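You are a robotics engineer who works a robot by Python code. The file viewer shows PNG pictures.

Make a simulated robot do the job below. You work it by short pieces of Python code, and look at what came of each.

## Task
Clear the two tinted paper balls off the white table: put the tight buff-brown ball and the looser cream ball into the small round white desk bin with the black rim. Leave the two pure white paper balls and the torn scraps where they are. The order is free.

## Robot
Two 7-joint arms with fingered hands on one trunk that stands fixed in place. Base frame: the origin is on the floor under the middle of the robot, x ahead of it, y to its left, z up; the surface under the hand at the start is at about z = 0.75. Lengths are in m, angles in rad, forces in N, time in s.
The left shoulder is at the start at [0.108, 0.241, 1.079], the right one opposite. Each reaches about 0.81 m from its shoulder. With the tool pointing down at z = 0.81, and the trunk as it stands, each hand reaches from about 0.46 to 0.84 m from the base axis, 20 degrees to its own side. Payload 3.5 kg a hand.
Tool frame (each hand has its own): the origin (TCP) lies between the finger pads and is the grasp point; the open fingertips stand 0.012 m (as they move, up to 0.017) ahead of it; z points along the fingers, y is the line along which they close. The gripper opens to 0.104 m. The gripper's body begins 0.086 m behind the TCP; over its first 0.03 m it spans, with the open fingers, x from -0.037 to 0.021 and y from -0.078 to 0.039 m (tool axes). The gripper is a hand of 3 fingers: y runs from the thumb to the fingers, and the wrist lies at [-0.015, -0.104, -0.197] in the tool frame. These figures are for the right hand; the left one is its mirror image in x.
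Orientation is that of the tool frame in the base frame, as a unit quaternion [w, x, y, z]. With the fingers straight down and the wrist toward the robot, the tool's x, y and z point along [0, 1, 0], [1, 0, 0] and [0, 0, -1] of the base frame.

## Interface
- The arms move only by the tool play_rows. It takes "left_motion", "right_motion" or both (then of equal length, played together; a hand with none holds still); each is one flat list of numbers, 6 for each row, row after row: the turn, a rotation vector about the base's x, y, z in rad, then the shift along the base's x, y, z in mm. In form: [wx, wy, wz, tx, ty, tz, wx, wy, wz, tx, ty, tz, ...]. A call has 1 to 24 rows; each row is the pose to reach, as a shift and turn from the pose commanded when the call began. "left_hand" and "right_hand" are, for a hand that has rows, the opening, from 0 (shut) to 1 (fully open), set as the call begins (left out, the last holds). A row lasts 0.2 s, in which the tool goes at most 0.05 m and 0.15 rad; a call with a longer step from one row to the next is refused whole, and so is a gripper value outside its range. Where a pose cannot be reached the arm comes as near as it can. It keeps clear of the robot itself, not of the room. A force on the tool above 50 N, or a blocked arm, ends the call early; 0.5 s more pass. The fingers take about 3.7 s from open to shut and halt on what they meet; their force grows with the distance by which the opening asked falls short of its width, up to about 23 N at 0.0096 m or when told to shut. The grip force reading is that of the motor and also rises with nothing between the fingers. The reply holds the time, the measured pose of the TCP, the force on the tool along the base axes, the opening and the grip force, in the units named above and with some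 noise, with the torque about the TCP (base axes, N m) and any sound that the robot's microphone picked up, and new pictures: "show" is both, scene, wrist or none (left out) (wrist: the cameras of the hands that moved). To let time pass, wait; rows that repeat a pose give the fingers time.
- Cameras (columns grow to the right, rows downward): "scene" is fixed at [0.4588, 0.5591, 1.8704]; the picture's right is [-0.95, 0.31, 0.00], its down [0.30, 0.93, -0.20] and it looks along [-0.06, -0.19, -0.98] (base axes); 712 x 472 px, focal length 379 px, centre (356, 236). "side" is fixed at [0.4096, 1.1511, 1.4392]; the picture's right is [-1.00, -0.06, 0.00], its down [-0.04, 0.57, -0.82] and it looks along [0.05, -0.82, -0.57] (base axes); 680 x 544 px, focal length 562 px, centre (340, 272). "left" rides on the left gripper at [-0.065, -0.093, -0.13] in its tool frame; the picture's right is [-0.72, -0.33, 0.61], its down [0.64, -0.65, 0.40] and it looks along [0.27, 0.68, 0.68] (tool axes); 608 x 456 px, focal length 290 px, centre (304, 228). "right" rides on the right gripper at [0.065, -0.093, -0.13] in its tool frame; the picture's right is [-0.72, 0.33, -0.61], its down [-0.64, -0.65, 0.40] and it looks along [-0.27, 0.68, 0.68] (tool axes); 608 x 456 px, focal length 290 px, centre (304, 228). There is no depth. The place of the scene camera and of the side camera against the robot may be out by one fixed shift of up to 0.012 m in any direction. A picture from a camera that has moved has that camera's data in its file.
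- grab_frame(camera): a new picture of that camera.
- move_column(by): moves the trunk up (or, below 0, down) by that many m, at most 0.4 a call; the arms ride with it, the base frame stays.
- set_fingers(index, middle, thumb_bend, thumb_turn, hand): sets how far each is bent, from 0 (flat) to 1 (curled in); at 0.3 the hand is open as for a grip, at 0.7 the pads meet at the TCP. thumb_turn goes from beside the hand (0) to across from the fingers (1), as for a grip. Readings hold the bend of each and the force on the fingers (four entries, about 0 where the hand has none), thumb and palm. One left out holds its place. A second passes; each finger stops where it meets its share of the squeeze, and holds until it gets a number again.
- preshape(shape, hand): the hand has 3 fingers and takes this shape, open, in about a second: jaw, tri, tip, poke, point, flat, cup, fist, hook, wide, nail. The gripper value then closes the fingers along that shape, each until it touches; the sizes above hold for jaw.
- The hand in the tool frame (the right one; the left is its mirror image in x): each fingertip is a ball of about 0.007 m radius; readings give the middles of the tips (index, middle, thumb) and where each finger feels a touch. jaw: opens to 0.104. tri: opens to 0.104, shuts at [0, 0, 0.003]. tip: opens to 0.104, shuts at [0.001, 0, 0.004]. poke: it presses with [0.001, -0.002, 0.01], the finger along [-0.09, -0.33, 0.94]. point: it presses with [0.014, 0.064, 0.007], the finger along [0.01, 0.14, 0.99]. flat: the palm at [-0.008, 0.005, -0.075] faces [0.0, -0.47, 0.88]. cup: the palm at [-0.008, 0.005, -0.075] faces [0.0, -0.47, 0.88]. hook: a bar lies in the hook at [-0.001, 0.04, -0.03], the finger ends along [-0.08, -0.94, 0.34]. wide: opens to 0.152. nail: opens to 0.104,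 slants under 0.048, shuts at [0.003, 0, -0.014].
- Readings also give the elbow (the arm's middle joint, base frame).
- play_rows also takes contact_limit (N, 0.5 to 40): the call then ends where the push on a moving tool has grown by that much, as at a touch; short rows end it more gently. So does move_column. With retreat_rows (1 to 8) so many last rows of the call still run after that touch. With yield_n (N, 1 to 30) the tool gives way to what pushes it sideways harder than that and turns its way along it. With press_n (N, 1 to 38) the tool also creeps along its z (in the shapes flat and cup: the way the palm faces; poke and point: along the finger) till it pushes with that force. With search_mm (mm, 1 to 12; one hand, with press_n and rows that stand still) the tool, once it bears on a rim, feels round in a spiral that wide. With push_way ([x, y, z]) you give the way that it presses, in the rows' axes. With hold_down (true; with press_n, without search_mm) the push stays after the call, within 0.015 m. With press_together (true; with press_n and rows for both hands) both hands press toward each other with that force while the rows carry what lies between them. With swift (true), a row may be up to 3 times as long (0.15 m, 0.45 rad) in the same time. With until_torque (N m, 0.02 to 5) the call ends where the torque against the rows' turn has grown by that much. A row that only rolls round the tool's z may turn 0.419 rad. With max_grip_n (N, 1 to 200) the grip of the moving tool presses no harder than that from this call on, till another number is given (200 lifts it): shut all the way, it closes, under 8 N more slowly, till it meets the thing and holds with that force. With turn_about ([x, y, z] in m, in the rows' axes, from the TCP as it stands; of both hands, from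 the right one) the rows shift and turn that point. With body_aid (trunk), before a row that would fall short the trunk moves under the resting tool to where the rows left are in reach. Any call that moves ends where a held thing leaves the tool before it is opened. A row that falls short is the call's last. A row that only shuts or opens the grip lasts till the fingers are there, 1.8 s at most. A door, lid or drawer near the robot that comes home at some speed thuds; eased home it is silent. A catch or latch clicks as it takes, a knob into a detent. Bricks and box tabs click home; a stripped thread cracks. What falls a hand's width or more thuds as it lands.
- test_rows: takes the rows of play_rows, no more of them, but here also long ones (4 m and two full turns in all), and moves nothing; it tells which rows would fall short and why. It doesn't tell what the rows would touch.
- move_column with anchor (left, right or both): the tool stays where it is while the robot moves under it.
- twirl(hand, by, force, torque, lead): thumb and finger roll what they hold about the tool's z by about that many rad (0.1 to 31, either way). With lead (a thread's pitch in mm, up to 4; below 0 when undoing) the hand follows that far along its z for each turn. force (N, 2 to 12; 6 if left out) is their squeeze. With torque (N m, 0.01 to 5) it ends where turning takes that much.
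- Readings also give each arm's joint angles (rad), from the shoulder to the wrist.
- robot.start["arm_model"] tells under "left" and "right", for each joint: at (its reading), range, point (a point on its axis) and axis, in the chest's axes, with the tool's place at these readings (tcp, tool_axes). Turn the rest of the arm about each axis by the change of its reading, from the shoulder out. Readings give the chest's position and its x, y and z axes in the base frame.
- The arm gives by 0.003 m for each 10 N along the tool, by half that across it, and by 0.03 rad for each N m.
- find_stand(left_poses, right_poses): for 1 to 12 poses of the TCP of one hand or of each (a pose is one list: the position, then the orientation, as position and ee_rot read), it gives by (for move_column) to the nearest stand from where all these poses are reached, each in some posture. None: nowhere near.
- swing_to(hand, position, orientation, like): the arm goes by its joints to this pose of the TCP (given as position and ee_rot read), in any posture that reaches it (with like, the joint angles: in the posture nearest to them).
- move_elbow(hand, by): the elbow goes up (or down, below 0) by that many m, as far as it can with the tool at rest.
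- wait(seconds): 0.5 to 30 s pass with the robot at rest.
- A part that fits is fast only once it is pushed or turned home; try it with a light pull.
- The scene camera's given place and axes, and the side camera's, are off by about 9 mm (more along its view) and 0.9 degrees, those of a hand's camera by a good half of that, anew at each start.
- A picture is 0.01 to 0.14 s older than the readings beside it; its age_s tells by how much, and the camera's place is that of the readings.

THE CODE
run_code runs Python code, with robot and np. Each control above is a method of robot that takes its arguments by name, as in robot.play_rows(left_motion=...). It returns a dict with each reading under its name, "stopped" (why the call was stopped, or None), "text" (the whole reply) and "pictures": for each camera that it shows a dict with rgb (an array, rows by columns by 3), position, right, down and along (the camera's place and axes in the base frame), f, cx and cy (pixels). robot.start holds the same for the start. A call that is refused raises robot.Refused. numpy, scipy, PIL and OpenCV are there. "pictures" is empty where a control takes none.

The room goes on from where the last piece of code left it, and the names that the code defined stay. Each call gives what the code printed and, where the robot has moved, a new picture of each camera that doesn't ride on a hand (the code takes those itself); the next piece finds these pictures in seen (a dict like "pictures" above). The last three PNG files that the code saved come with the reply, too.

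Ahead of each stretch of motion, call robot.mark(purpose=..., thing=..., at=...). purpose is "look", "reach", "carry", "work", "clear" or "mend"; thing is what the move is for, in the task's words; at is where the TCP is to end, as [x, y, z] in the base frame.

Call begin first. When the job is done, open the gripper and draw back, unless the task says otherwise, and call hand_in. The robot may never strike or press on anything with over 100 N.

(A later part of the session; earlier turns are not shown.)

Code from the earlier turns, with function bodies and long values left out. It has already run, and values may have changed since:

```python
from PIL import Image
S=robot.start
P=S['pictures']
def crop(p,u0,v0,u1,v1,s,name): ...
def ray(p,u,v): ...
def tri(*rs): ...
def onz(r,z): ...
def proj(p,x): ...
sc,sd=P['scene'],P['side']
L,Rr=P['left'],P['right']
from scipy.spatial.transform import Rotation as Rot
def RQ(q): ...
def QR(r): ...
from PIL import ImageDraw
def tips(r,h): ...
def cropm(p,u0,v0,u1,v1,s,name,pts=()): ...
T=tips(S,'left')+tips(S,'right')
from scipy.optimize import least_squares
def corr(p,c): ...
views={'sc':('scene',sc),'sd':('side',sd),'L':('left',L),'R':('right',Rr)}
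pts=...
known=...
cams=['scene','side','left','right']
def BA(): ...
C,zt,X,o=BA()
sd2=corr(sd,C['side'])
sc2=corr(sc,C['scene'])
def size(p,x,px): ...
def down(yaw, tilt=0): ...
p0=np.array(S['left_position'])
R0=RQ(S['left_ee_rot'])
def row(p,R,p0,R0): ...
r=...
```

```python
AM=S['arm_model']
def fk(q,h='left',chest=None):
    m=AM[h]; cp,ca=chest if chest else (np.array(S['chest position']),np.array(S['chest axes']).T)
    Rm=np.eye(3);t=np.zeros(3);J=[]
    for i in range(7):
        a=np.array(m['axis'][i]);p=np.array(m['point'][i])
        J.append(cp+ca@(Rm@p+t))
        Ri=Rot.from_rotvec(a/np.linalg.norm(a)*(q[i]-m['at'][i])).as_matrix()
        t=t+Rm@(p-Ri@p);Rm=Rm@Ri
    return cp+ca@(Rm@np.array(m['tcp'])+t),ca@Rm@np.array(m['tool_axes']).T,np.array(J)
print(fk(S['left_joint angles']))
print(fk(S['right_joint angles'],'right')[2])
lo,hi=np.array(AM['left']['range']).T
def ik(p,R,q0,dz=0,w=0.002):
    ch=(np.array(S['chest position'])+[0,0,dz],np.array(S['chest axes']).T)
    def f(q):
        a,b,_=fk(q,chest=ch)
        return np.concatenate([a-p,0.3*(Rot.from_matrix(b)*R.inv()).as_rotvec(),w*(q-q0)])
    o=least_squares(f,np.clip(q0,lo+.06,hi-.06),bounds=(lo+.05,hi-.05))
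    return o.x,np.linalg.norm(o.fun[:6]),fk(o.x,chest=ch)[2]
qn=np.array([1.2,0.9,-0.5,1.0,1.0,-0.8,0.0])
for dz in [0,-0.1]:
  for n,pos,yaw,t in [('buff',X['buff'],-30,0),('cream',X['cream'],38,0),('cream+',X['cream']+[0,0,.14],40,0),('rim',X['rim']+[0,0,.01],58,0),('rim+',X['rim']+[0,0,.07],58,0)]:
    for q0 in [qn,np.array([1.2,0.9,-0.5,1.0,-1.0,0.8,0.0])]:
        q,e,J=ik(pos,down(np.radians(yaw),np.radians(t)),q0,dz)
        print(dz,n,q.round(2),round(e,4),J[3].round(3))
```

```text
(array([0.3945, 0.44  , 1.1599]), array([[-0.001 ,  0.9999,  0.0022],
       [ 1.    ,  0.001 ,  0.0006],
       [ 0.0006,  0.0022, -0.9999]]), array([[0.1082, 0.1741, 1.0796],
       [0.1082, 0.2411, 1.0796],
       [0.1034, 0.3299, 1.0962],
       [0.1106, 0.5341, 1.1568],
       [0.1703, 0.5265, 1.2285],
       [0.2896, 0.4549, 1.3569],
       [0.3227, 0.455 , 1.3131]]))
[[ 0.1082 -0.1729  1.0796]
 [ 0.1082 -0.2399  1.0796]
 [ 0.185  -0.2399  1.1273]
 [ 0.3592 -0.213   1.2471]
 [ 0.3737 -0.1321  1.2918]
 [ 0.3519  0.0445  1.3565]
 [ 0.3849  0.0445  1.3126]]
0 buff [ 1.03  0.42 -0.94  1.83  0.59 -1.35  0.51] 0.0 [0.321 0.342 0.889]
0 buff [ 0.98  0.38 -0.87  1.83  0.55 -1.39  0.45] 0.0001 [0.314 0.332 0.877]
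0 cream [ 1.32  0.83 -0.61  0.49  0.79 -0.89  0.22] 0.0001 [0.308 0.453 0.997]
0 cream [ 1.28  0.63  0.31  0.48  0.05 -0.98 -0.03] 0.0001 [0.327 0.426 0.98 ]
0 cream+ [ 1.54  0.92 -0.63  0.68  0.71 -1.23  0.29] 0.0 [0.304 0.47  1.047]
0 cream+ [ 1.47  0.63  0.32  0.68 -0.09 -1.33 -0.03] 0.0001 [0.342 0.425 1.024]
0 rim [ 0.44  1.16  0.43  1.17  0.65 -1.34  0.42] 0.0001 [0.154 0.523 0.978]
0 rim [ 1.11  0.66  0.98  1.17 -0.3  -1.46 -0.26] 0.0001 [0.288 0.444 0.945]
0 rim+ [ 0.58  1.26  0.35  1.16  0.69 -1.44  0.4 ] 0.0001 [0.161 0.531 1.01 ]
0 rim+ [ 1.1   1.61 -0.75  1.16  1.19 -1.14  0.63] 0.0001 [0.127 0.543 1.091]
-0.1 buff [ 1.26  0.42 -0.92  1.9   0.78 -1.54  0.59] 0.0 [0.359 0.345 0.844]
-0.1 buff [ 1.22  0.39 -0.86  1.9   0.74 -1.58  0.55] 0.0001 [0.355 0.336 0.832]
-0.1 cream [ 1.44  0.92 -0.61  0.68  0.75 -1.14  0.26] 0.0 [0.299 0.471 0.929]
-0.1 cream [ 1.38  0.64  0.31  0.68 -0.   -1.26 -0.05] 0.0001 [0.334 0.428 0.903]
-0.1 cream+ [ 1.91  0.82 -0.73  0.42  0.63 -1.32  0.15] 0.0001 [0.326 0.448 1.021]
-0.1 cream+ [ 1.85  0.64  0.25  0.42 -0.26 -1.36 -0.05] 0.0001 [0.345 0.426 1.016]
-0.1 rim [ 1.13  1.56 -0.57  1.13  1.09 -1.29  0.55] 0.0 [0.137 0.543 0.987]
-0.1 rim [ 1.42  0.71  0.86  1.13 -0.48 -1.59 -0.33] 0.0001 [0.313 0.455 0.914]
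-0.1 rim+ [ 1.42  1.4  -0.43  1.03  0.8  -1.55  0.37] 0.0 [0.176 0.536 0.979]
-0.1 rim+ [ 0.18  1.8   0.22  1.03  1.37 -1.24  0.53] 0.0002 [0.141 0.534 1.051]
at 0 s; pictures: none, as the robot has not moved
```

```python
qs=np.array(S['left_joint angles'])
def body(q,h='left'):
    p,Rm,J=fk(q,h); sx=1 if h=='right' else -1
    cam=p+Rm@np.array([sx*0.065,-0.093,-0.13])
    B=[(J[5],0.055),(J[6],0.045),(cam,0.025),(p+Rm@np.array([0,0.06,0]),0.02),(p+Rm@np.array([0,-0.06,0]),0.012),(p+Rm@np.array([0,0.055,-0.04]),0.025),(p+Rm@np.array([0,-0.04,-0.05]),0.02),(p+Rm@np.array([0,0,-0.095]),0.035),(p+Rm@np.array([0,-0.04,-0.12]),0.035)]
    B+=[(J[3]*(1-s)+J[5]*s,0.05) for s in np.linspace(0,1,8)]
    return B
RB=body(S['right_joint angles'],'right')
def clear(q): return min(np.linalg.norm(a-b)-ra-rb for a,ra in body(q) for b,rb in RB)
for pre,yaw in [([0.55,0.07,0.845],-35),([0.545,0.10,0.85],-35),([0.54,0.09,0.85],-45)]:
    q1,e,J=ik(np.array(pre),down(np.radians(yaw)),np.array([1.1,0.8,-1.0,1.8,1.0,-1.2,0.5]))
    print(pre,yaw,q1.round(2),e,J[3])
    for s in np.linspace(0,1,11):
        q=qs+(q1-qs)*s;p,Rm,J=fk(q)
        print('  ',p.round(3),Rm[:,2].round(2),round(clear(q),3))
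```

```text
[0.55, 0.07, 0.845] -35 [ 1.3   0.56 -1.06  1.92  0.87 -1.36  0.56] 8.772069381415386e-06 [0.3493 0.379  0.9587]
   [0.394 0.44  1.16 ] [ 0.  0. -1.] 0.208
   [0.417 0.456 1.114] [-0.02 -0.08 -1.  ] 0.227
   [0.442 0.457 1.066] [-0.04 -0.14 -0.99] 0.242
   [0.468 0.443 1.019] [-0.07 -0.18 -0.98] 0.252
   [0.493 0.415 0.975] [-0.1  -0.21 -0.97] 0.256
   [0.517 0.374 0.936] [-0.12 -0.21 -0.97] 0.257
   [0.538 0.323 0.905] [-0.14 -0.19 -0.97] 0.221
   [0.552 0.264 0.881] [-0.14 -0.16 -0.98] 0.185
   [0.56  0.2   0.864] [-0.12 -0.11 -0.99] 0.157
   [0.559 0.134 0.853] [-0.07 -0.06 -1.  ] 0.109
   [0.55  0.07  0.845] [-0. -0. -1.] 0.075
[0.545, 0.1, 0.85] -35 [ 1.29  0.65 -1.02  1.98  0.93 -1.35  0.52] 7.102660244831263e-06 [0.3355 0.404  0.963 ]
   [0.394 0.44  1.16 ] [ 0.  0. -1.] 0.208
   [0.416 0.454 1.116] [-0.02 -0.06 -1.  ] 0.224
   [0.439 0.456 1.071] [-0.04 -0.12 -0.99] 0.238
   [0.463 0.443 1.026] [-0.06 -0.15 -0.99] 0.247
   [0.487 0.418 0.984] [-0.09 -0.18 -0.98] 0.251
   [0.51  0.381 0.947] [-0.11 -0.18 -0.98] 0.252
   [0.529 0.335 0.916] [-0.12 -0.17 -0.98] 0.229
   [0.543 0.28  0.891] [-0.12 -0.14 -0.98] 0.196
   [0.551 0.221 0.873] [-0.1  -0.1  -0.99] 0.168
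   [0.552 0.16  0.86 ] [-0.06 -0.05 -1.  ] 0.128
   [0.545 0.1   0.85 ] [-0. -0. -1.] 0.091
[0.54, 0.09, 0.85] -45 [ 1.3   0.64 -1.02  1.94  1.04 -1.29  0.33] 4.852344947751804e-06 [0.3373 0.4028 0.965 ]
   [0.394 0.44  1.16 ] [ 0.  0. -1.] 0.208
   [0.416 0.453 1.117] [-0.01 -0.06 -1.  ] 0.225
   [0.439 0.453 1.072] [-0.03 -0.12 -0.99] 0.239
   [0.464 0.44  1.028] [-0.06 -0.16 -0.99] 0.248
   [0.488 0.413 0.986] [-0.08 -0.18 -0.98] 0.252
   [0.51  0.375 0.95 ] [-0.1  -0.18 -0.98] 0.253
   [0.529 0.327 0.919] [-0.12 -0.17 -0.98] 0.234
   [0.543 0.271 0.894] [-0.12 -0.14 -0.98] 0.201
   [0.549 0.211 0.876] [-0.1  -0.1  -0.99] 0.174
   [0.549 0.15  0.861] [-0.06 -0.05 -1.  ] 0.129
   [0.54 0.09 0.85] [ 0. -0. -1.] 0.09
at 0 s; pictures: none, as the robot has not moved
```

```python
pre=np.array([0.552,0.065,0.843]);Rb=down(np.radians(-35))
q1,e,J=ik(pre,Rb,np.array([1.1,0.8,-1.0,1.8,1.0,-1.2,0.5]))
robot.mark(purpose='reach',thing='tight buff-brown paper ball',at=[0.556,0.055,0.775])
r=robot.swing_to(hand='left',position=list(map(float,pre)),orientation=QR(Rb),like=list(map(float,q1)))
print(r['text'])
g=robot.grab_frame(camera='left');L1=g['pictures']['left']
cropm(corr(L1,C['left']),0,0,608,456,2,'a.png',[X['buff']]+tips(r,'left'))
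```

```text
t: 3.1
left_position: [0.5526, 0.0648, 0.8433]
left_ee_rot: [-0.001, 0.887, 0.461, 0.002]
left_contact_force: [0.0, 0.4, 0.1]
left_torque: [0.0, 0.03, 0.01]
left_width: 0.1036
left_gripper_force: 0.1
left_shape: jaw
left_bend: [0.3, 0.3, 0.3, 0.97]
left_finger forces: [0.0, 0.1, 0.1, 0.1, 0.0, 0.0]
left_fingertips: [[-0.0061, 0.058, 0.003], [0.0107, 0.0587, 0.0035], [0.0009, -0.0594, 0.0025]]
left_joint angles: [1.307, 0.541, -1.065, 1.906, 0.867, -1.356, 0.557]
left_elbow: [0.3507, 0.3729, 0.9576]
right_position: [0.4553, 0.0588, 1.1592]
right_ee_rot: [0.0, 0.707, 0.707, -0.001]
right_contact_force: [0.2, -2.0, 0.7]
right_torque: [-0.01, -0.03, -0.01]
right_width: 0.1036
right_gripper_force: 0.3
right_shape: jaw
right_bend: [0.3, 0.3, 0.3, 0.97]
right_finger forces: [0.0, 0.1, 0.0, 0.1, 0.0, 0.0]
right_fingertips: [[0.0065, 0.058, 0.0032], [-0.0119, 0.0583, 0.004], [-0.0001, -0.0589, 0.0023]]
right_joint angles: [2.374, 0.0, -1.211, 1.491, -1.698, 1.92, -1.691]
right_elbow: [0.3598, -0.2162, 1.2457]
trunk travel left (down, up): [-0.178, 0.576]
chest position: [0.0889, 0.0007, 1.0845]
chest axes: [[0.9693, -0.0001, -0.2458], [0.0001, 1.0, -0.0001], [0.2458, 0.0001, 0.9693]]
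at 3 s; pictures: scene, side, a.png
```

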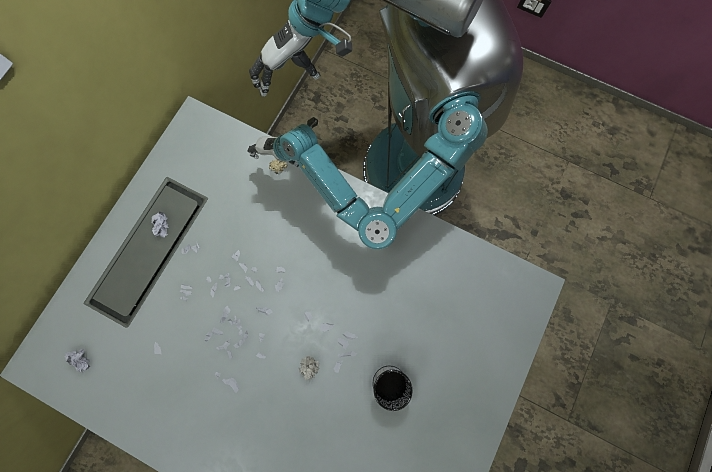

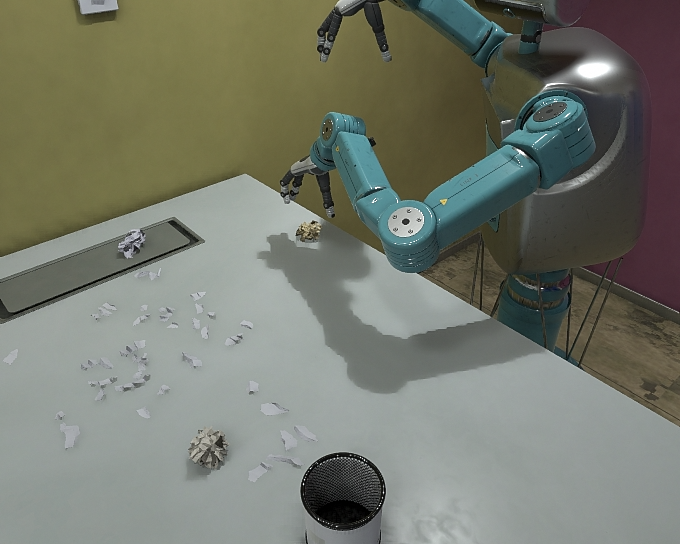

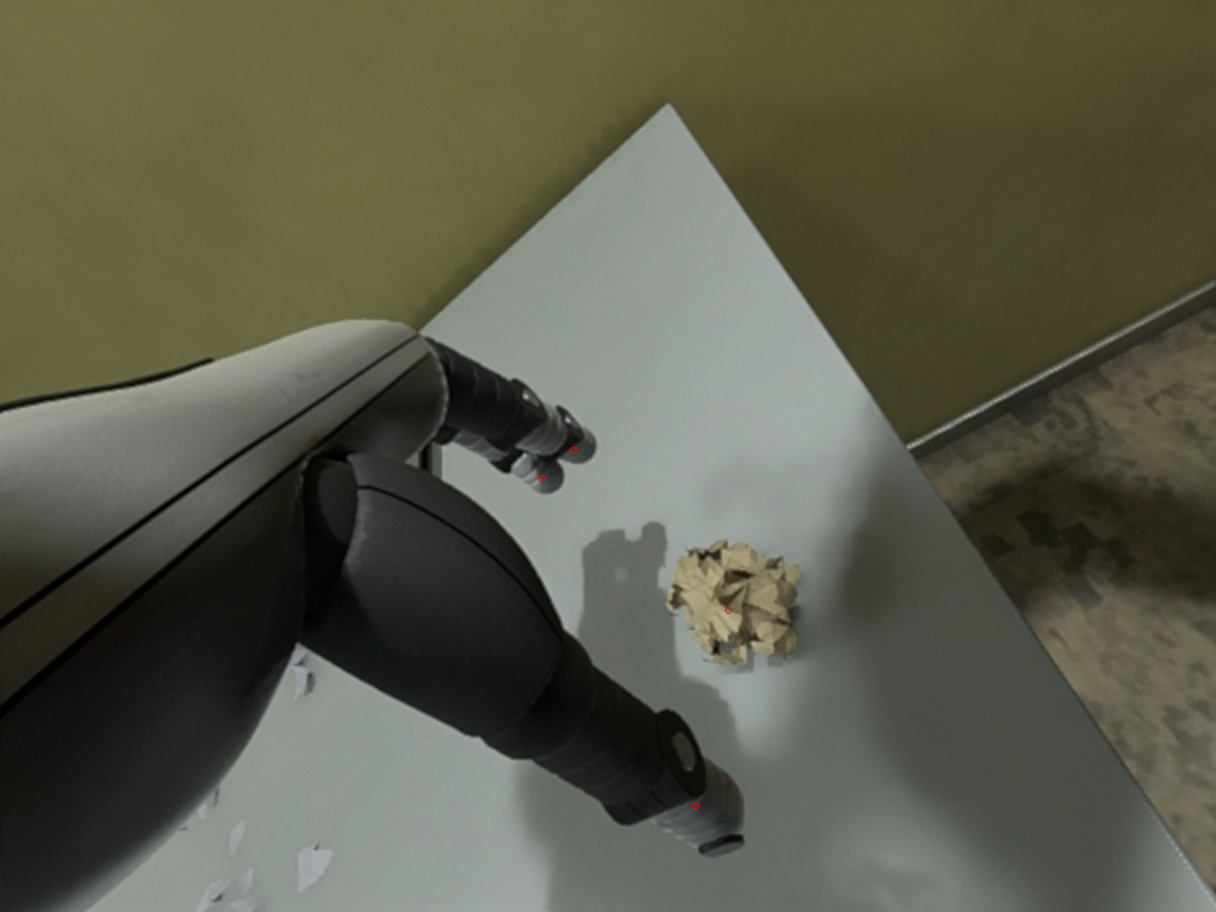

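```python
views['L1']=('left',L1)
pts['buff'][0]['L1']=(368,301);pts['corner'][0]['L1']=(334.3,51.3)
C,zt,X,o=BA();print(zt,o.cost,X['buff'],X['cream'],X['rim'])
print(onz(ray(corr(L1,C['left']),368,301),0.771),onz(ray(L1,368,301),0.771))
cropm(corr(seen['side'],C['side']),270,160,350,260,10,'a.png',[X['buff']]+tips(r,'left'))
from scipy.interpolate import CubicSpline,PchipInterpolator
cur=[pre.copy(),Rb]
def path(wps,step=0.04,ease=True):
    # wps: (x,y,z,yaw deg,tilt deg), first is the present pose
    W=np.array(wps,float)
    d=np.r_[0,np.cumsum(np.linalg.norm(np.diff(W[:,:3],axis=0),axis=1))]
    f=PchipInterpolator(d,W);D=f(np.linspace(0,d[-1],500))
    s=np.r_[0,np.cumsum(np.linalg.norm(np.diff(D[:,:3],axis=0),axis=1))]
    for n in range(2,60):
        v=np.array([min(1,(i+1)/3,(n-i)/3) for i in range(n)]) if ease else np.ones(n)
        if s[-1]/v.sum()*v.max()<=step: break
    ss=np.cumsum(v)/v.sum()*s[-1]
    O=np.stack([np.interp(ss,s,D[:,k]) for k in range(5)],1)
    return [(w[:3],down(np.radians(w[3]),np.radians(w[4]))) for w in O]
def rows(ps): return sum([row(p,R,*cur) for p,R in ps],[])
def play(ps,**k):
    r=robot.play_rows(left_motion=rows(ps),**k)
    if r['stopped']: cur[:]=[np.array(r['left_position']),RQ(r['left_ee_rot'])]
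    else: cur[:]=[np.array(ps[-1][0]),ps[-1][1]]
    print('stopped:',r['stopped']);print('\n'.join(l for l in r['text'].split('\n') if not l.startswith(('right_','chest a','trunk'))))
    return r
b=X['buff'];m=X['rim']
carry=path([(b[0],b[1],0.775,-35,0),(b[0],b[1]+0.015,0.82,-33,0),(0.56,0.2,0.89,-12,0),(0.53,0.48,0.925,25,0),(m[0]+0.02,m[1]-0.05,0.925,52,0),(m[0],m[1],0.91,56,0)],0.046)
print(len(carry))
print(robot.test_rows(left_motion=rows([(np.r_[b[:2],0.775],Rb)]+carry))['text'])
```

```text
0.7510520184877152 14.832029798883791 [0.555  0.0522 0.769 ] [0.633  0.6552 0.7686] [0.4332 0.7667 0.8518]
[0.5535 0.0514 0.771 ] [0.5529 0.0555 0.771 ]
20
every row is in reach
left fingertips at the last pose, as now bent (base frame): [[0.471, 0.811, 0.907], [0.457, 0.822, 0.906], [0.4, 0.718, 0.908]]
at 3 s; pictures: scene, side, a.png
```

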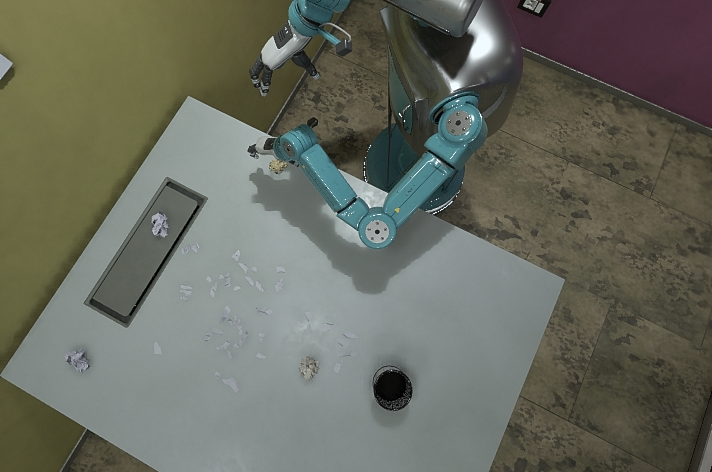

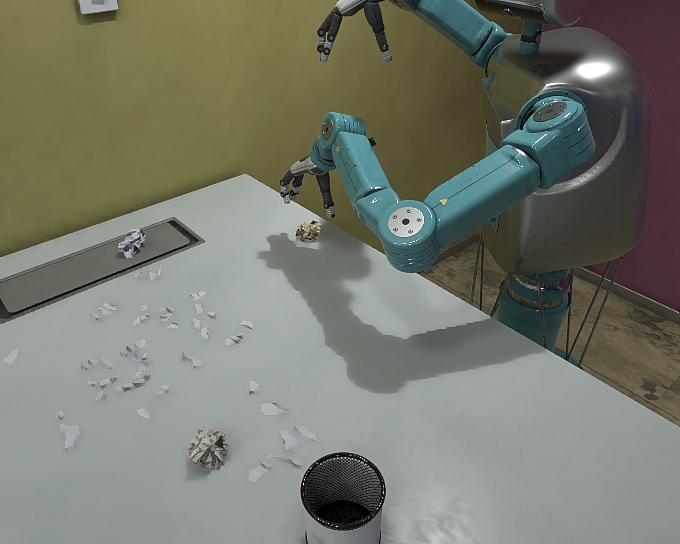

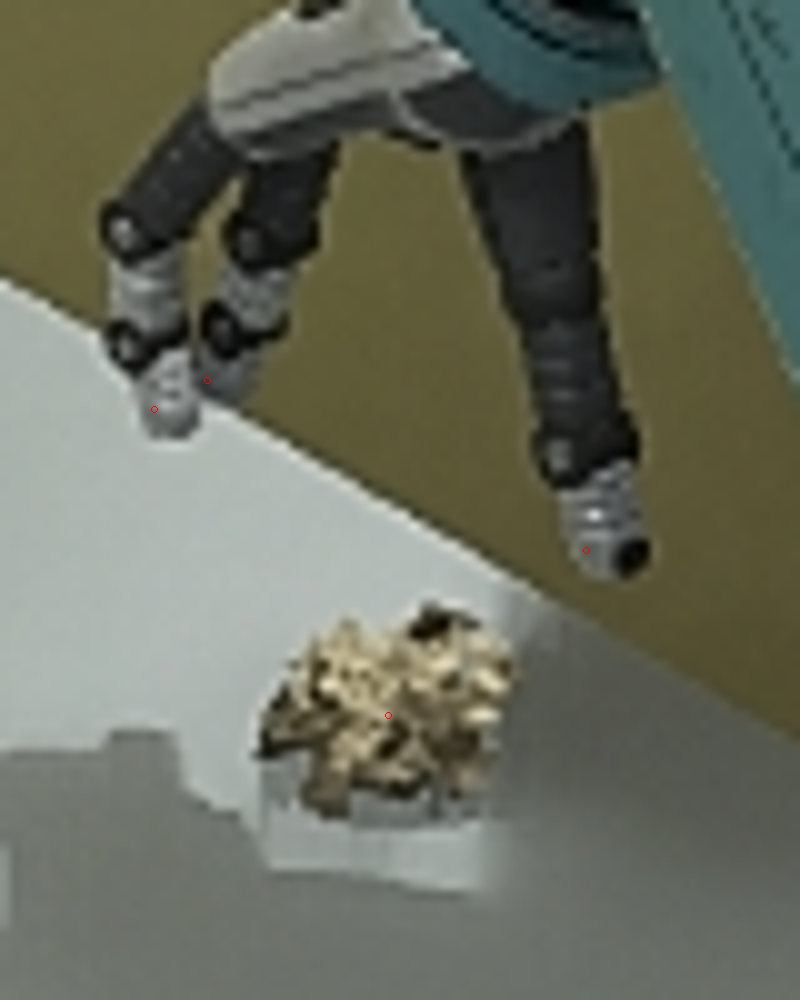

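```python
T1=tips(r,'left')
known+=[('sd',T1[1],(286.8,200.8),1.0),('sd',T1[2],(330.6,214.7),1.0)]
gp=np.array([0.555,0.052,0.774])
robot.mark(purpose='reach',thing='tight buff-brown paper ball',at=list(map(float,gp)))
r=play(path([(*pre,-35,0),(0.5548,0.053,0.81,-35,0),(*gp,-35,0)],0.025),left_hand=0.8)
r=play([(gp,Rb)],left_hand=0.0,max_grip_n=8,show='wrist')
cropm(r['pictures']['left'],0,0,608,456,2,'a.png')
```

```text
stopped: None
t: 4.3
left_position: [0.556, 0.0519, 0.7736]
left_ee_rot: [0.0, 0.887, 0.461, 0.0]
left_contact_force: [-0.2, 0.2, 0.1]
left_torque: [0.01, 0.02, -0.01]
left_width: 0.0826
left_gripper_force: 0.1
left_shape: jaw
left_bend: [0.39, 0.4, 0.38, 0.98]
left_finger forces: [0.0, 0.1, 0.1, 0.0, 0.0, 0.0]
left_fingertips: [[-0.0057, 0.0465, 0.0053], [0.0106, 0.0478, 0.0035], [-0.0001, -0.0454, 0.0044]]
left_joint angles: [1.189, 0.503, -1.129, 1.817, 0.731, -1.223, 0.545]
left_elbow: [0.3404, 0.3629, 0.9269]
left joints allow a turn about the tool's z of: [2.094, -1.222]
chest position: [0.0887, 0.0007, 1.0846]
stopped: None
t: 6.8
left_position: [0.5562, 0.0518, 0.774]
left_ee_rot: [0.0, 0.887, 0.461, 0.001]
left_contact_force: [-1.2, 0.8, 0.5]
left_mean force: [0.0, -0.06, 0.02]
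left_torque: [0.02, 0.02, 0.01]
left_width: 0.0365
left_gripper_force: 8.5
left_shape: jaw
left_bend: [0.58, 0.57, 0.55, 1.0]
left_finger forces: [3.1, 2.7, 0.0, 0.1, 6.5, 0.0]
left_fingertips: [[-0.0061, 0.0232, 0.004], [0.011, 0.0238, 0.0037], [0.0, -0.0283, 0.0029]]
left_touch: [[-0.0037, 0.019, 0.0048], [0.0077, 0.0196, 0.0036], [-0.0007, -0.0221, 0.0027]]
left_joint angles: [1.189, 0.503, -1.129, 1.817, 0.731, -1.223, 0.545]
left_elbow: [0.3404, 0.3629, 0.9269]
left joints allow a turn about the tool's z of: [2.094, -1.222]
chest position: [0.0887, 0.0006, 1.0846]
at 7 s; pictures: scene, side, a.png
```

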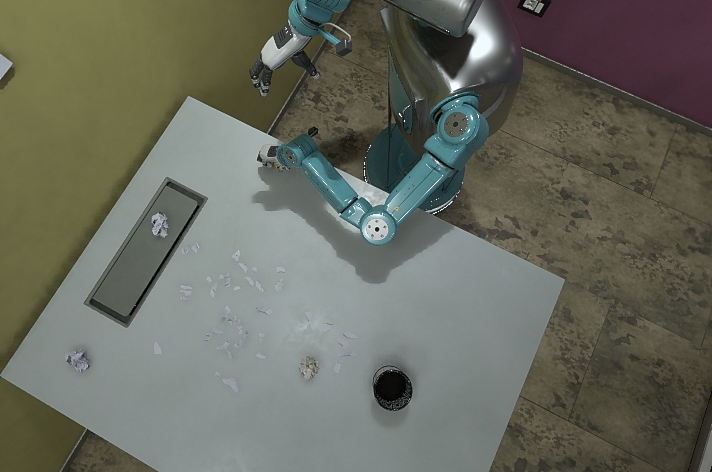

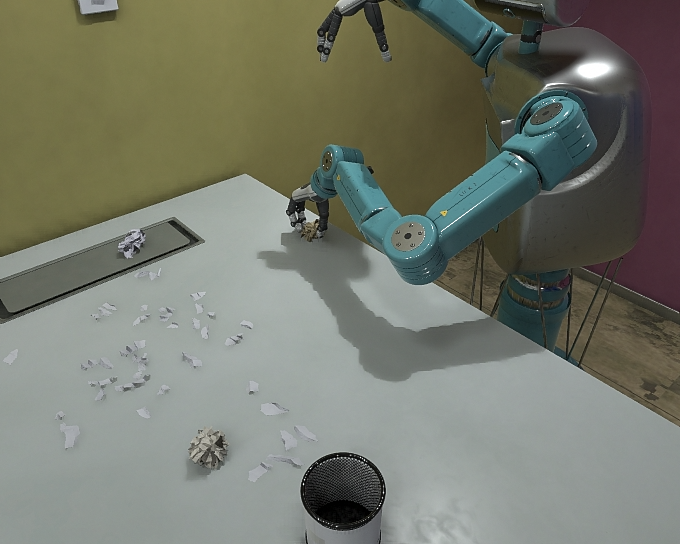

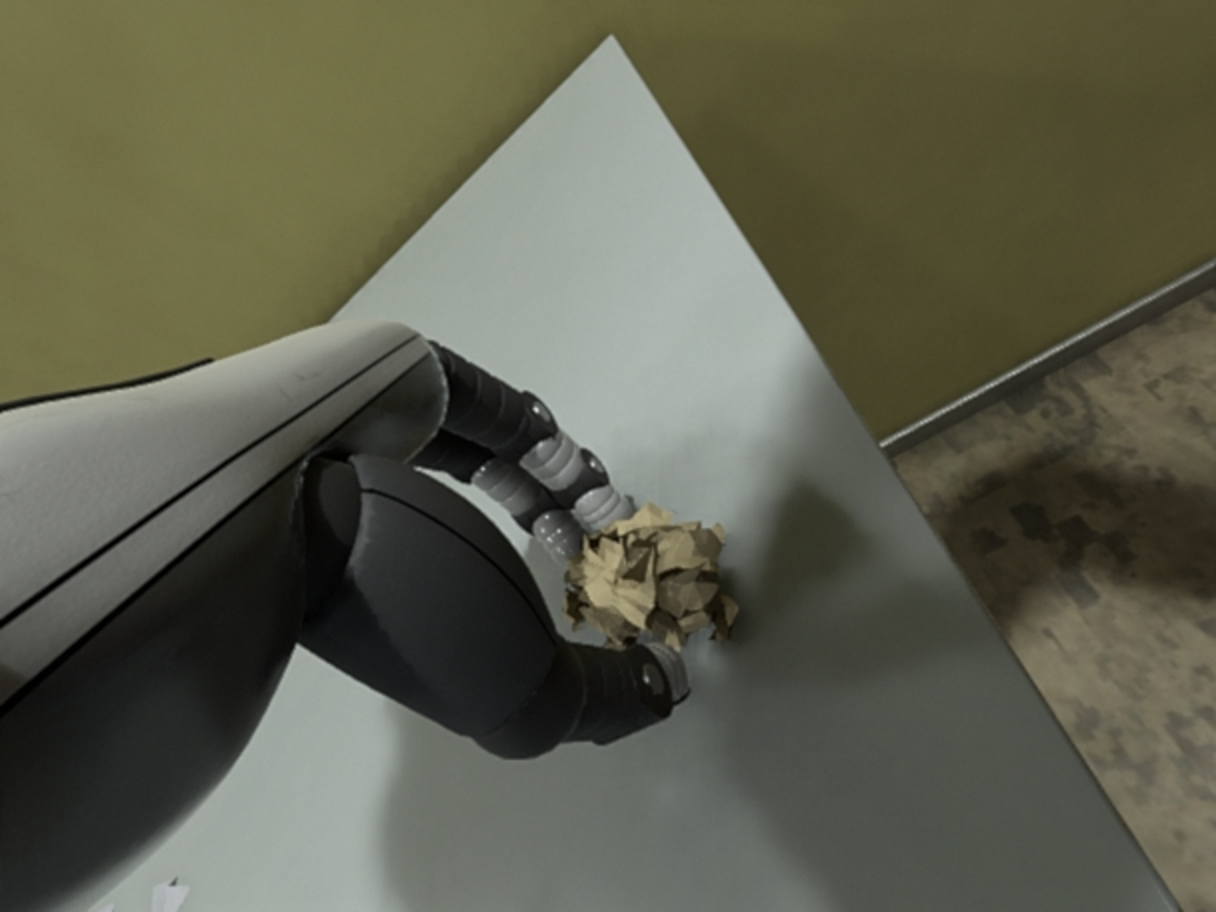

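```python
m=X['rim']
carry=path([(*gp,-35,0),(gp[0],gp[1]+0.015,0.82,-33,0),(0.56,0.2,0.885,-12,0),(0.53,0.48,0.915,25,0),(m[0]+0.02,m[1]-0.05,0.912,52,0),(m[0],m[1],0.90,56,0)],0.044)
print(len(carry))
robot.mark(purpose='carry',thing='tight buff-brown paper ball',at=[float(m[0]),float(m[1]),0.86])
r=play(carry,show='wrist')
L2=r['pictures']['left']
circ=lambda c,rad:[c+rad*np.array([np.cos(a),np.sin(a),0]) for a in np.linspace(0,2*np.pi,24,endpoint=False)]
cropm(corr(L2,C['left']),230,190,490,420,5,'a.png',circ(m,0.0495))
s2=robot.grab_frame(camera='side')['pictures']['side']
cropm(corr(s2,C['side']),270,370,420,544,6,'b.png',circ(m,0.0495)+tips(r,'left'))
```

```text
20
stopped: None
t: 11.1
left_position: [0.4343, 0.7682, 0.8993]
left_ee_rot: [0.0, 0.292, 0.957, 0.0]
left_contact_force: [-0.2, 0.9, -0.1]
left_torque: [-0.04, 0.0, -0.01]
left_width: 0.0321
left_gripper_force: 8.1
left_shape: jaw
left_bend: [0.6, 0.58, 0.56, 1.0]
left_finger forces: [2.7, 2.6, 0.0, 0.0, 5.8, 0.0]
left_fingertips: [[-0.0047, 0.0205, 0.0034], [0.0108, 0.0221, 0.0045], [-0.0004, -0.0252, 0.0034]]
left_touch: [[-0.0041, 0.0161, 0.0047], [0.0092, 0.0182, 0.0038], [-0.0008, -0.0188, 0.0029]]
left_joint angles: [0.995, 1.632, -0.757, 1.164, 1.255, -1.031, 0.63]
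left_elbow: [0.1236, 0.5434, 1.0895]
left joints allow a turn about the tool's z of: [0.873, -1.222]
chest position: [0.0888, 0.0006, 1.0842]
at 11 s; pictures: scene, side, a.png, b.png
```

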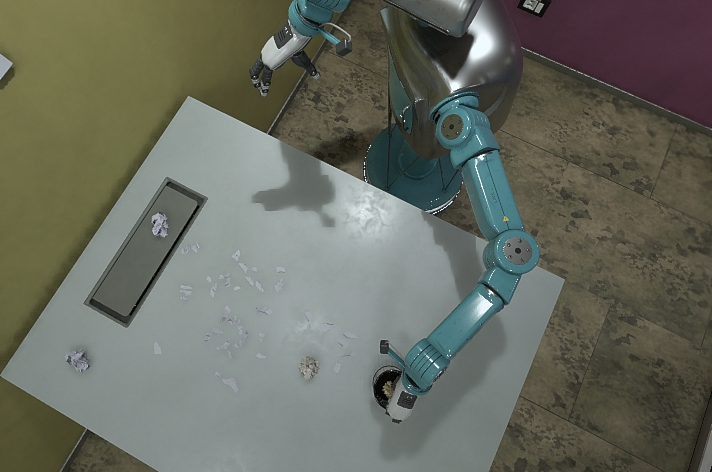

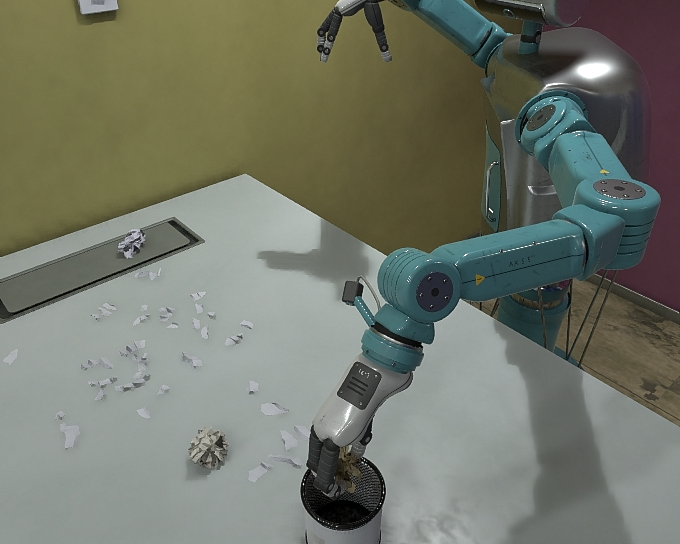

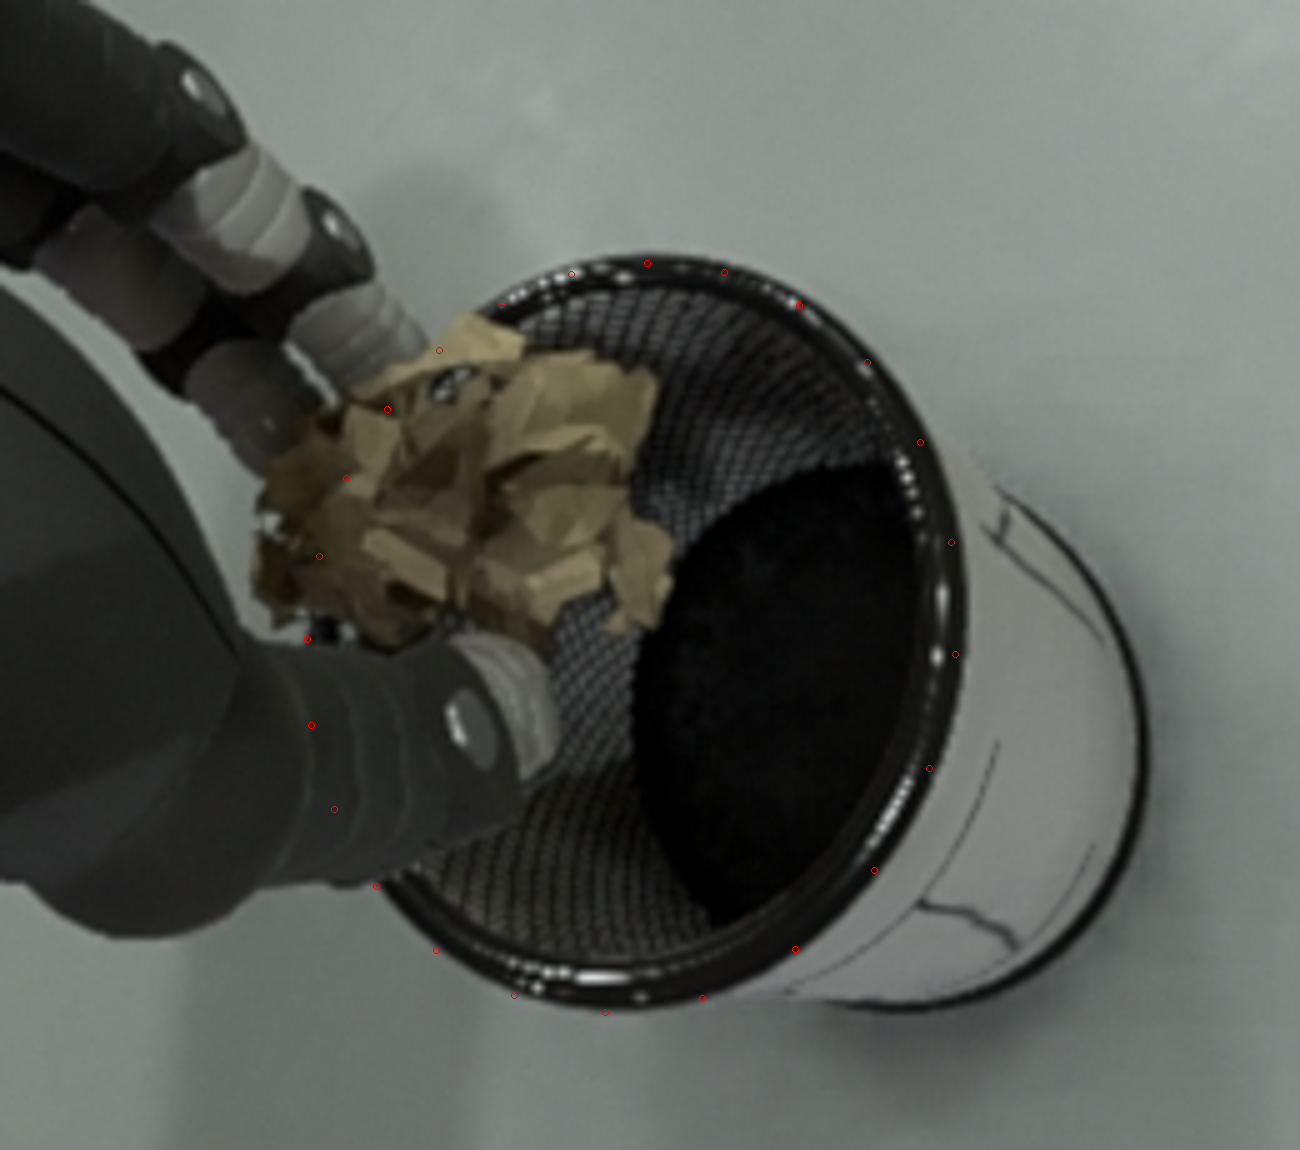

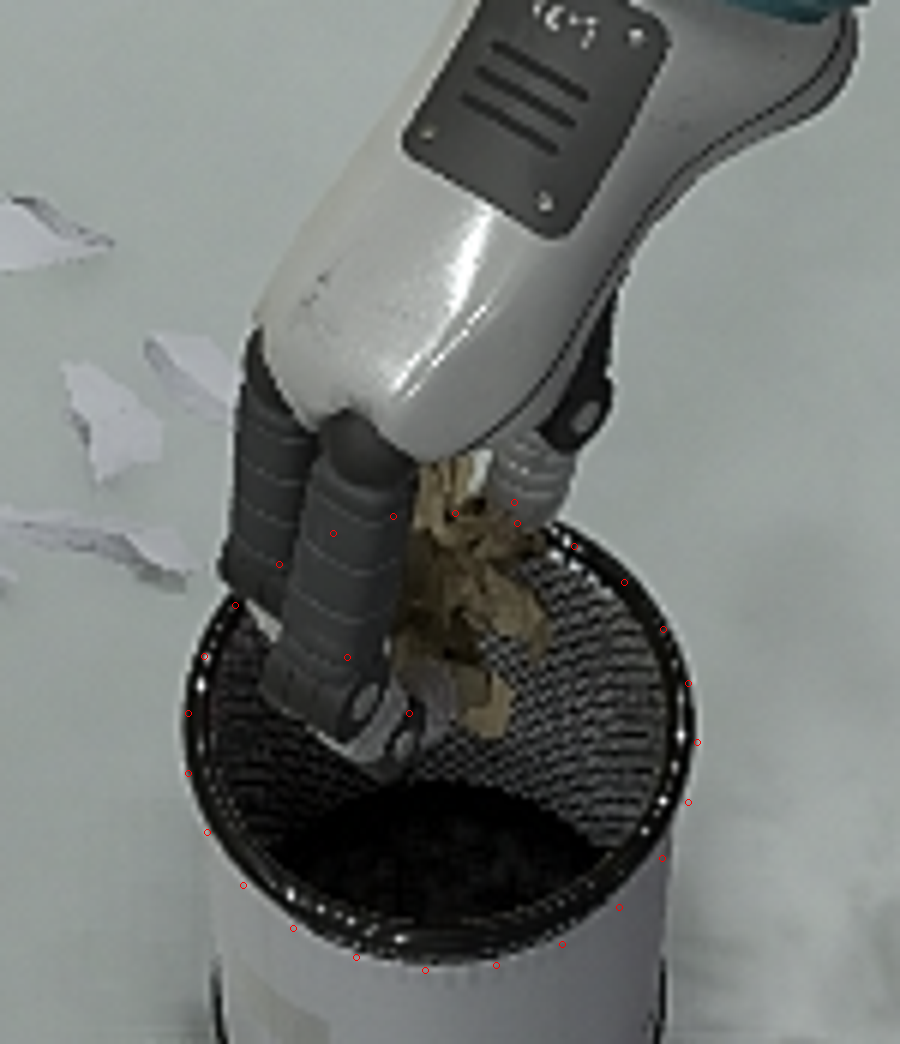

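```python
rel=np.array([0.435,0.7675,0.868]);Rm_=down(np.radians(56))
robot.mark(purpose='carry',thing='tight buff-brown paper ball',at=list(map(float,rel)))
r=play(path([(*cur[0],56,0),(*rel,56,0)],0.02))
robot.mark(purpose='clear',thing='tight buff-brown paper ball',at=list(map(float,rel)))
r=play([(rel,Rm_)],left_hand=0.65,show='wrist')
cropm(r['pictures']['left'],230,190,490,440,4,'a.png')
s2=robot.grab_frame(camera='side')['pictures']['side']
cropm(s2,270,370,420,544,6,'b.png')
c=X['cream']
go=path([(*rel,56,0),(0.445,0.762,0.892,55,0),(0.53,0.712,0.895,48,0),(c[0]-0.012,c[1]+0.007,0.862,41,0),(c[0],c[1],0.835,40,0)],0.04)
print(len(go),robot.test_rows(left_motion=rows(go+[(np.r_[c[:2],z],down(np.radians(40))) for z in (0.81,0.79,0.773)]))['text'])
```

```text
stopped: None
t: 12.0
left_position: [0.4353, 0.7682, 0.8668]
left_ee_rot: [0.0, 0.292, 0.957, 0.0]
left_contact_force: [-0.3, -0.1, 1.0]
left_torque: [-0.02, 0.0, -0.01]
left_width: 0.0321
left_gripper_force: 8.2
left_shape: jaw
left_bend: [0.6, 0.58, 0.56, 1.0]
left_finger forces: [2.7, 2.5, 0.0, 0.0, 5.9, 0.0]
left_fingertips: [[-0.0047, 0.0205, 0.0034], [0.0108, 0.0221, 0.0045], [-0.0004, -0.0252, 0.0034]]
left_touch: [[-0.0045, 0.016, 0.0053], [0.0084, 0.0177, 0.0042], [-0.0006, -0.0183, 0.0025]]
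left_joint angles: [0.946, 1.627, -0.82, 1.166, 1.269, -0.935, 0.675]
left_elbow: [0.1246, 0.5411, 1.0901]
left joints allow a turn about the tool's z of: [0.873, -1.222]
chest position: [0.0889, 0.0006, 1.0842]
stopped: None
t: 13.3
left_position: [0.4351, 0.7684, 0.8672]
left_ee_rot: [0.0, 0.292, 0.957, 0.001]
left_contact_force: [-0.1, 0.2, -0.2]
left_mean force: [0.01, -0.02, -0.03]
left_torque: [0.0, 0.02, -0.04]
left_width: 0.0654
left_gripper_force: 0.0
left_shape: jaw
left_bend: [0.44, 0.45, 0.45, 1.0]
left_finger forces: [0.0, 0.2, 0.1, 0.0, 0.4, 0.0]
left_fingertips: [[-0.0058, 0.0415, 0.0039], [0.012, 0.0401, 0.0037], [0.0005, -0.0416, 0.0033]]
left_touch: [-, -, [-0.0036, -0.0461, 0.0109]]
left_joint angles: [0.946, 1.627, -0.819, 1.166, 1.269, -0.935, 0.675]
left_elbow: [0.1248, 0.5437, 1.0883]
left joints allow a turn about the tool's z of: [0.873, -1.222]
chest position: [0.0889, 0.0006, 1.0842]
9 every row is in reach
left fingertips at the last pose, as now bent (base frame): [[0.668, 0.677, 0.769], [0.657, 0.689, 0.769], [0.602, 0.629, 0.77]]
at 13 s; pictures: scene, side, a.png, b.png
```

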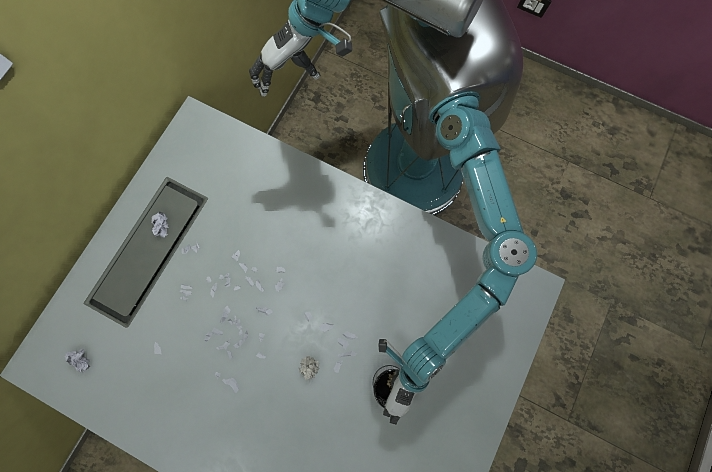

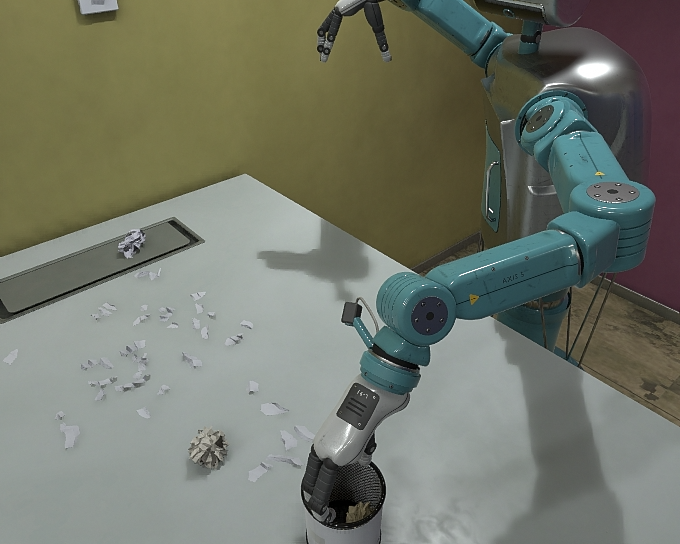

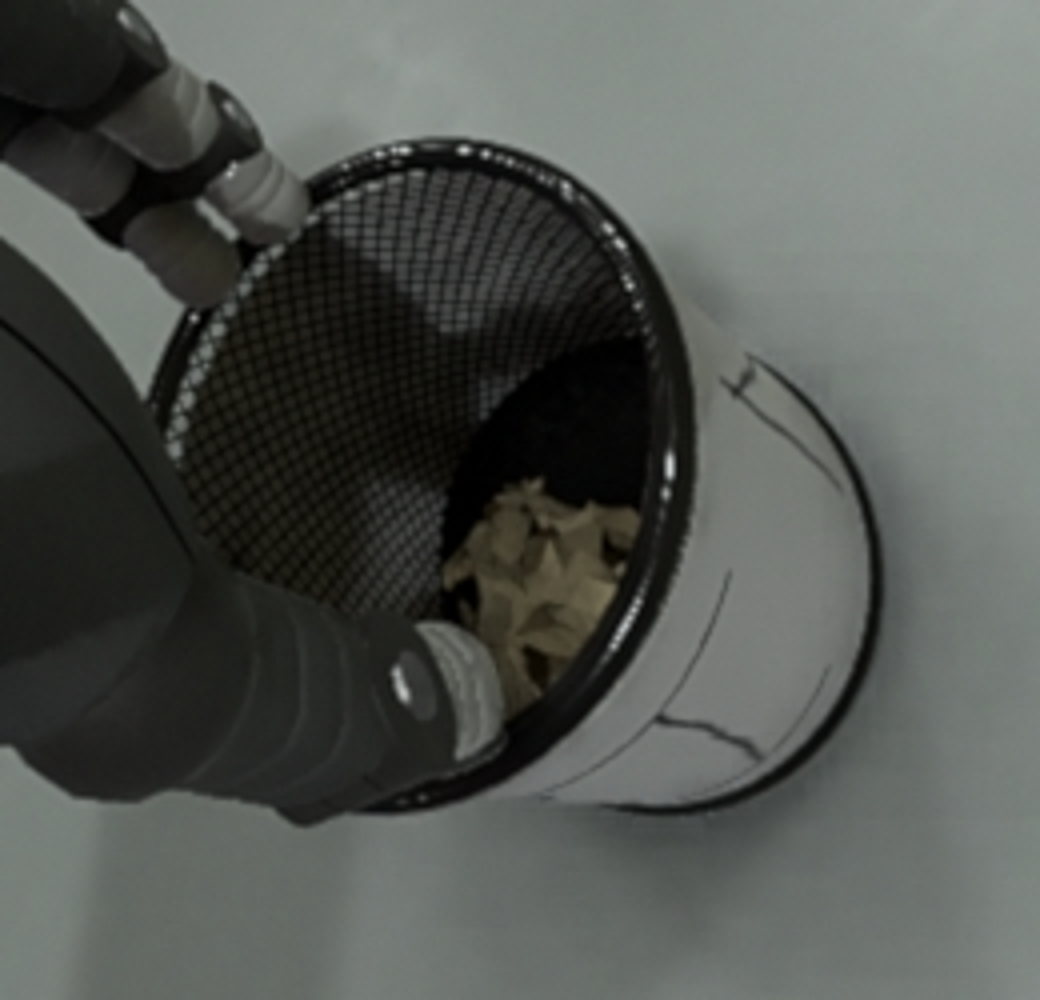

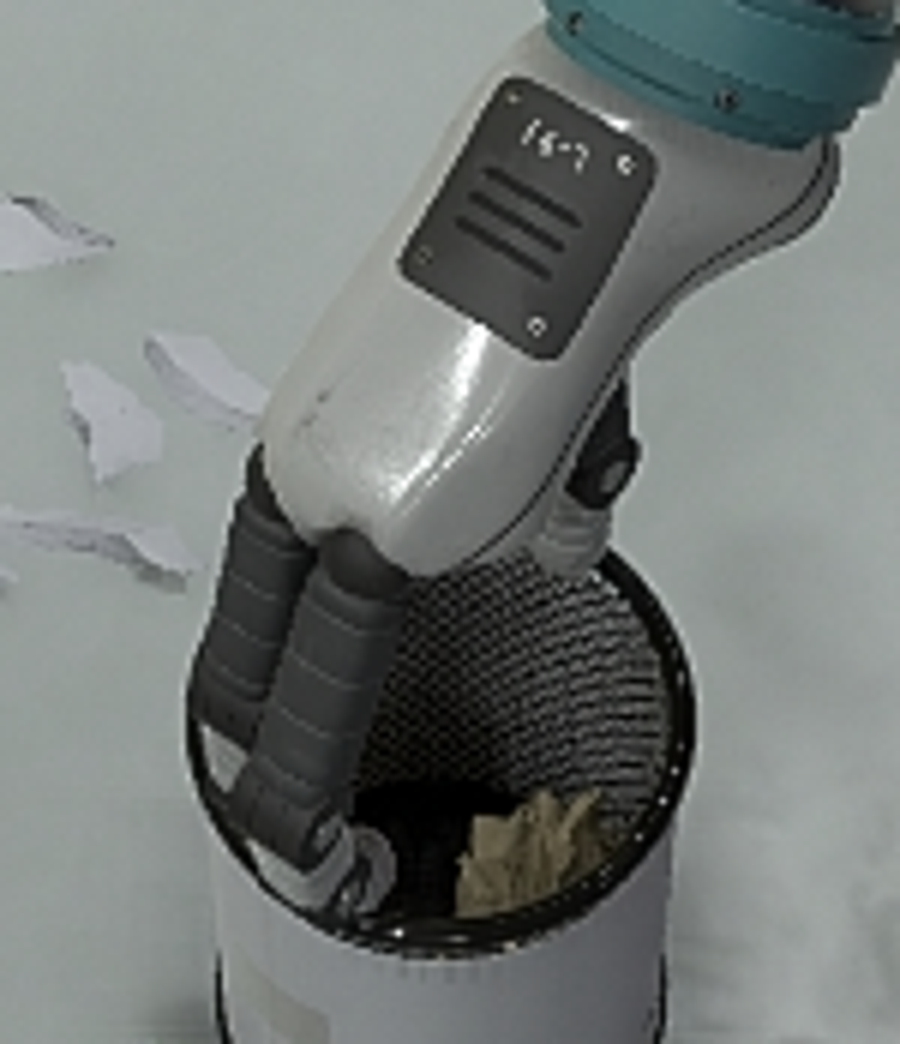

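```python
go=path([(*rel,56,0),(0.4355,0.7675,0.886,56,0),(0.455,0.757,0.903,54,0),(0.53,0.712,0.90,48,0),(c[0]-0.012,c[1]+0.007,0.862,41,0),(c[0],c[1],0.835,40,0)],0.042)
robot.mark(purpose='reach',thing='looser cream paper ball',at=[float(c[0]),float(c[1]),0.774])
r=play(go,left_hand=0.9,show='wrist')
L3=r['pictures']['left']
cropm(corr(L3,C['left']),0,0,608,456,2,'a.png',[c,X['s3'],X['s4'],X['s5']])
s2=robot.grab_frame(camera='side')['pictures']['side']
cropm(corr(s2,C['side']),140,350,280,490,7,'b.png',[c]+tips(r,'left'))
```

```text
stopped: None
t: 15.6
left_position: [0.6318, 0.6543, 0.8353]
left_ee_rot: [-0.002, 0.421, 0.907, 0.0]
left_contact_force: [0.2, -0.1, -0.7]
left_torque: [-0.02, -0.02, -0.03]
left_width: 0.096
left_gripper_force: 0.0
left_shape: jaw
left_bend: [0.33, 0.34, 0.33, 0.98]
left_finger forces: [0.0, 0.0, 0.1, 0.0, 0.0, 0.0]
left_fingertips: [[-0.0056, 0.0538, 0.0035], [0.0107, 0.053, 0.004], [0.0004, -0.0551, 0.0032]]
left_joint angles: [1.398, 0.935, -0.744, 0.684, 0.82, -1.059, 0.367]
left_elbow: [0.2937, 0.471, 1.0191]
left joints allow a turn about the tool's z of: [0.349, -0.698]
chest position: [0.0878, 0.0001, 1.0857]
at 16 s; pictures: scene, side, a.png, b.png
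```

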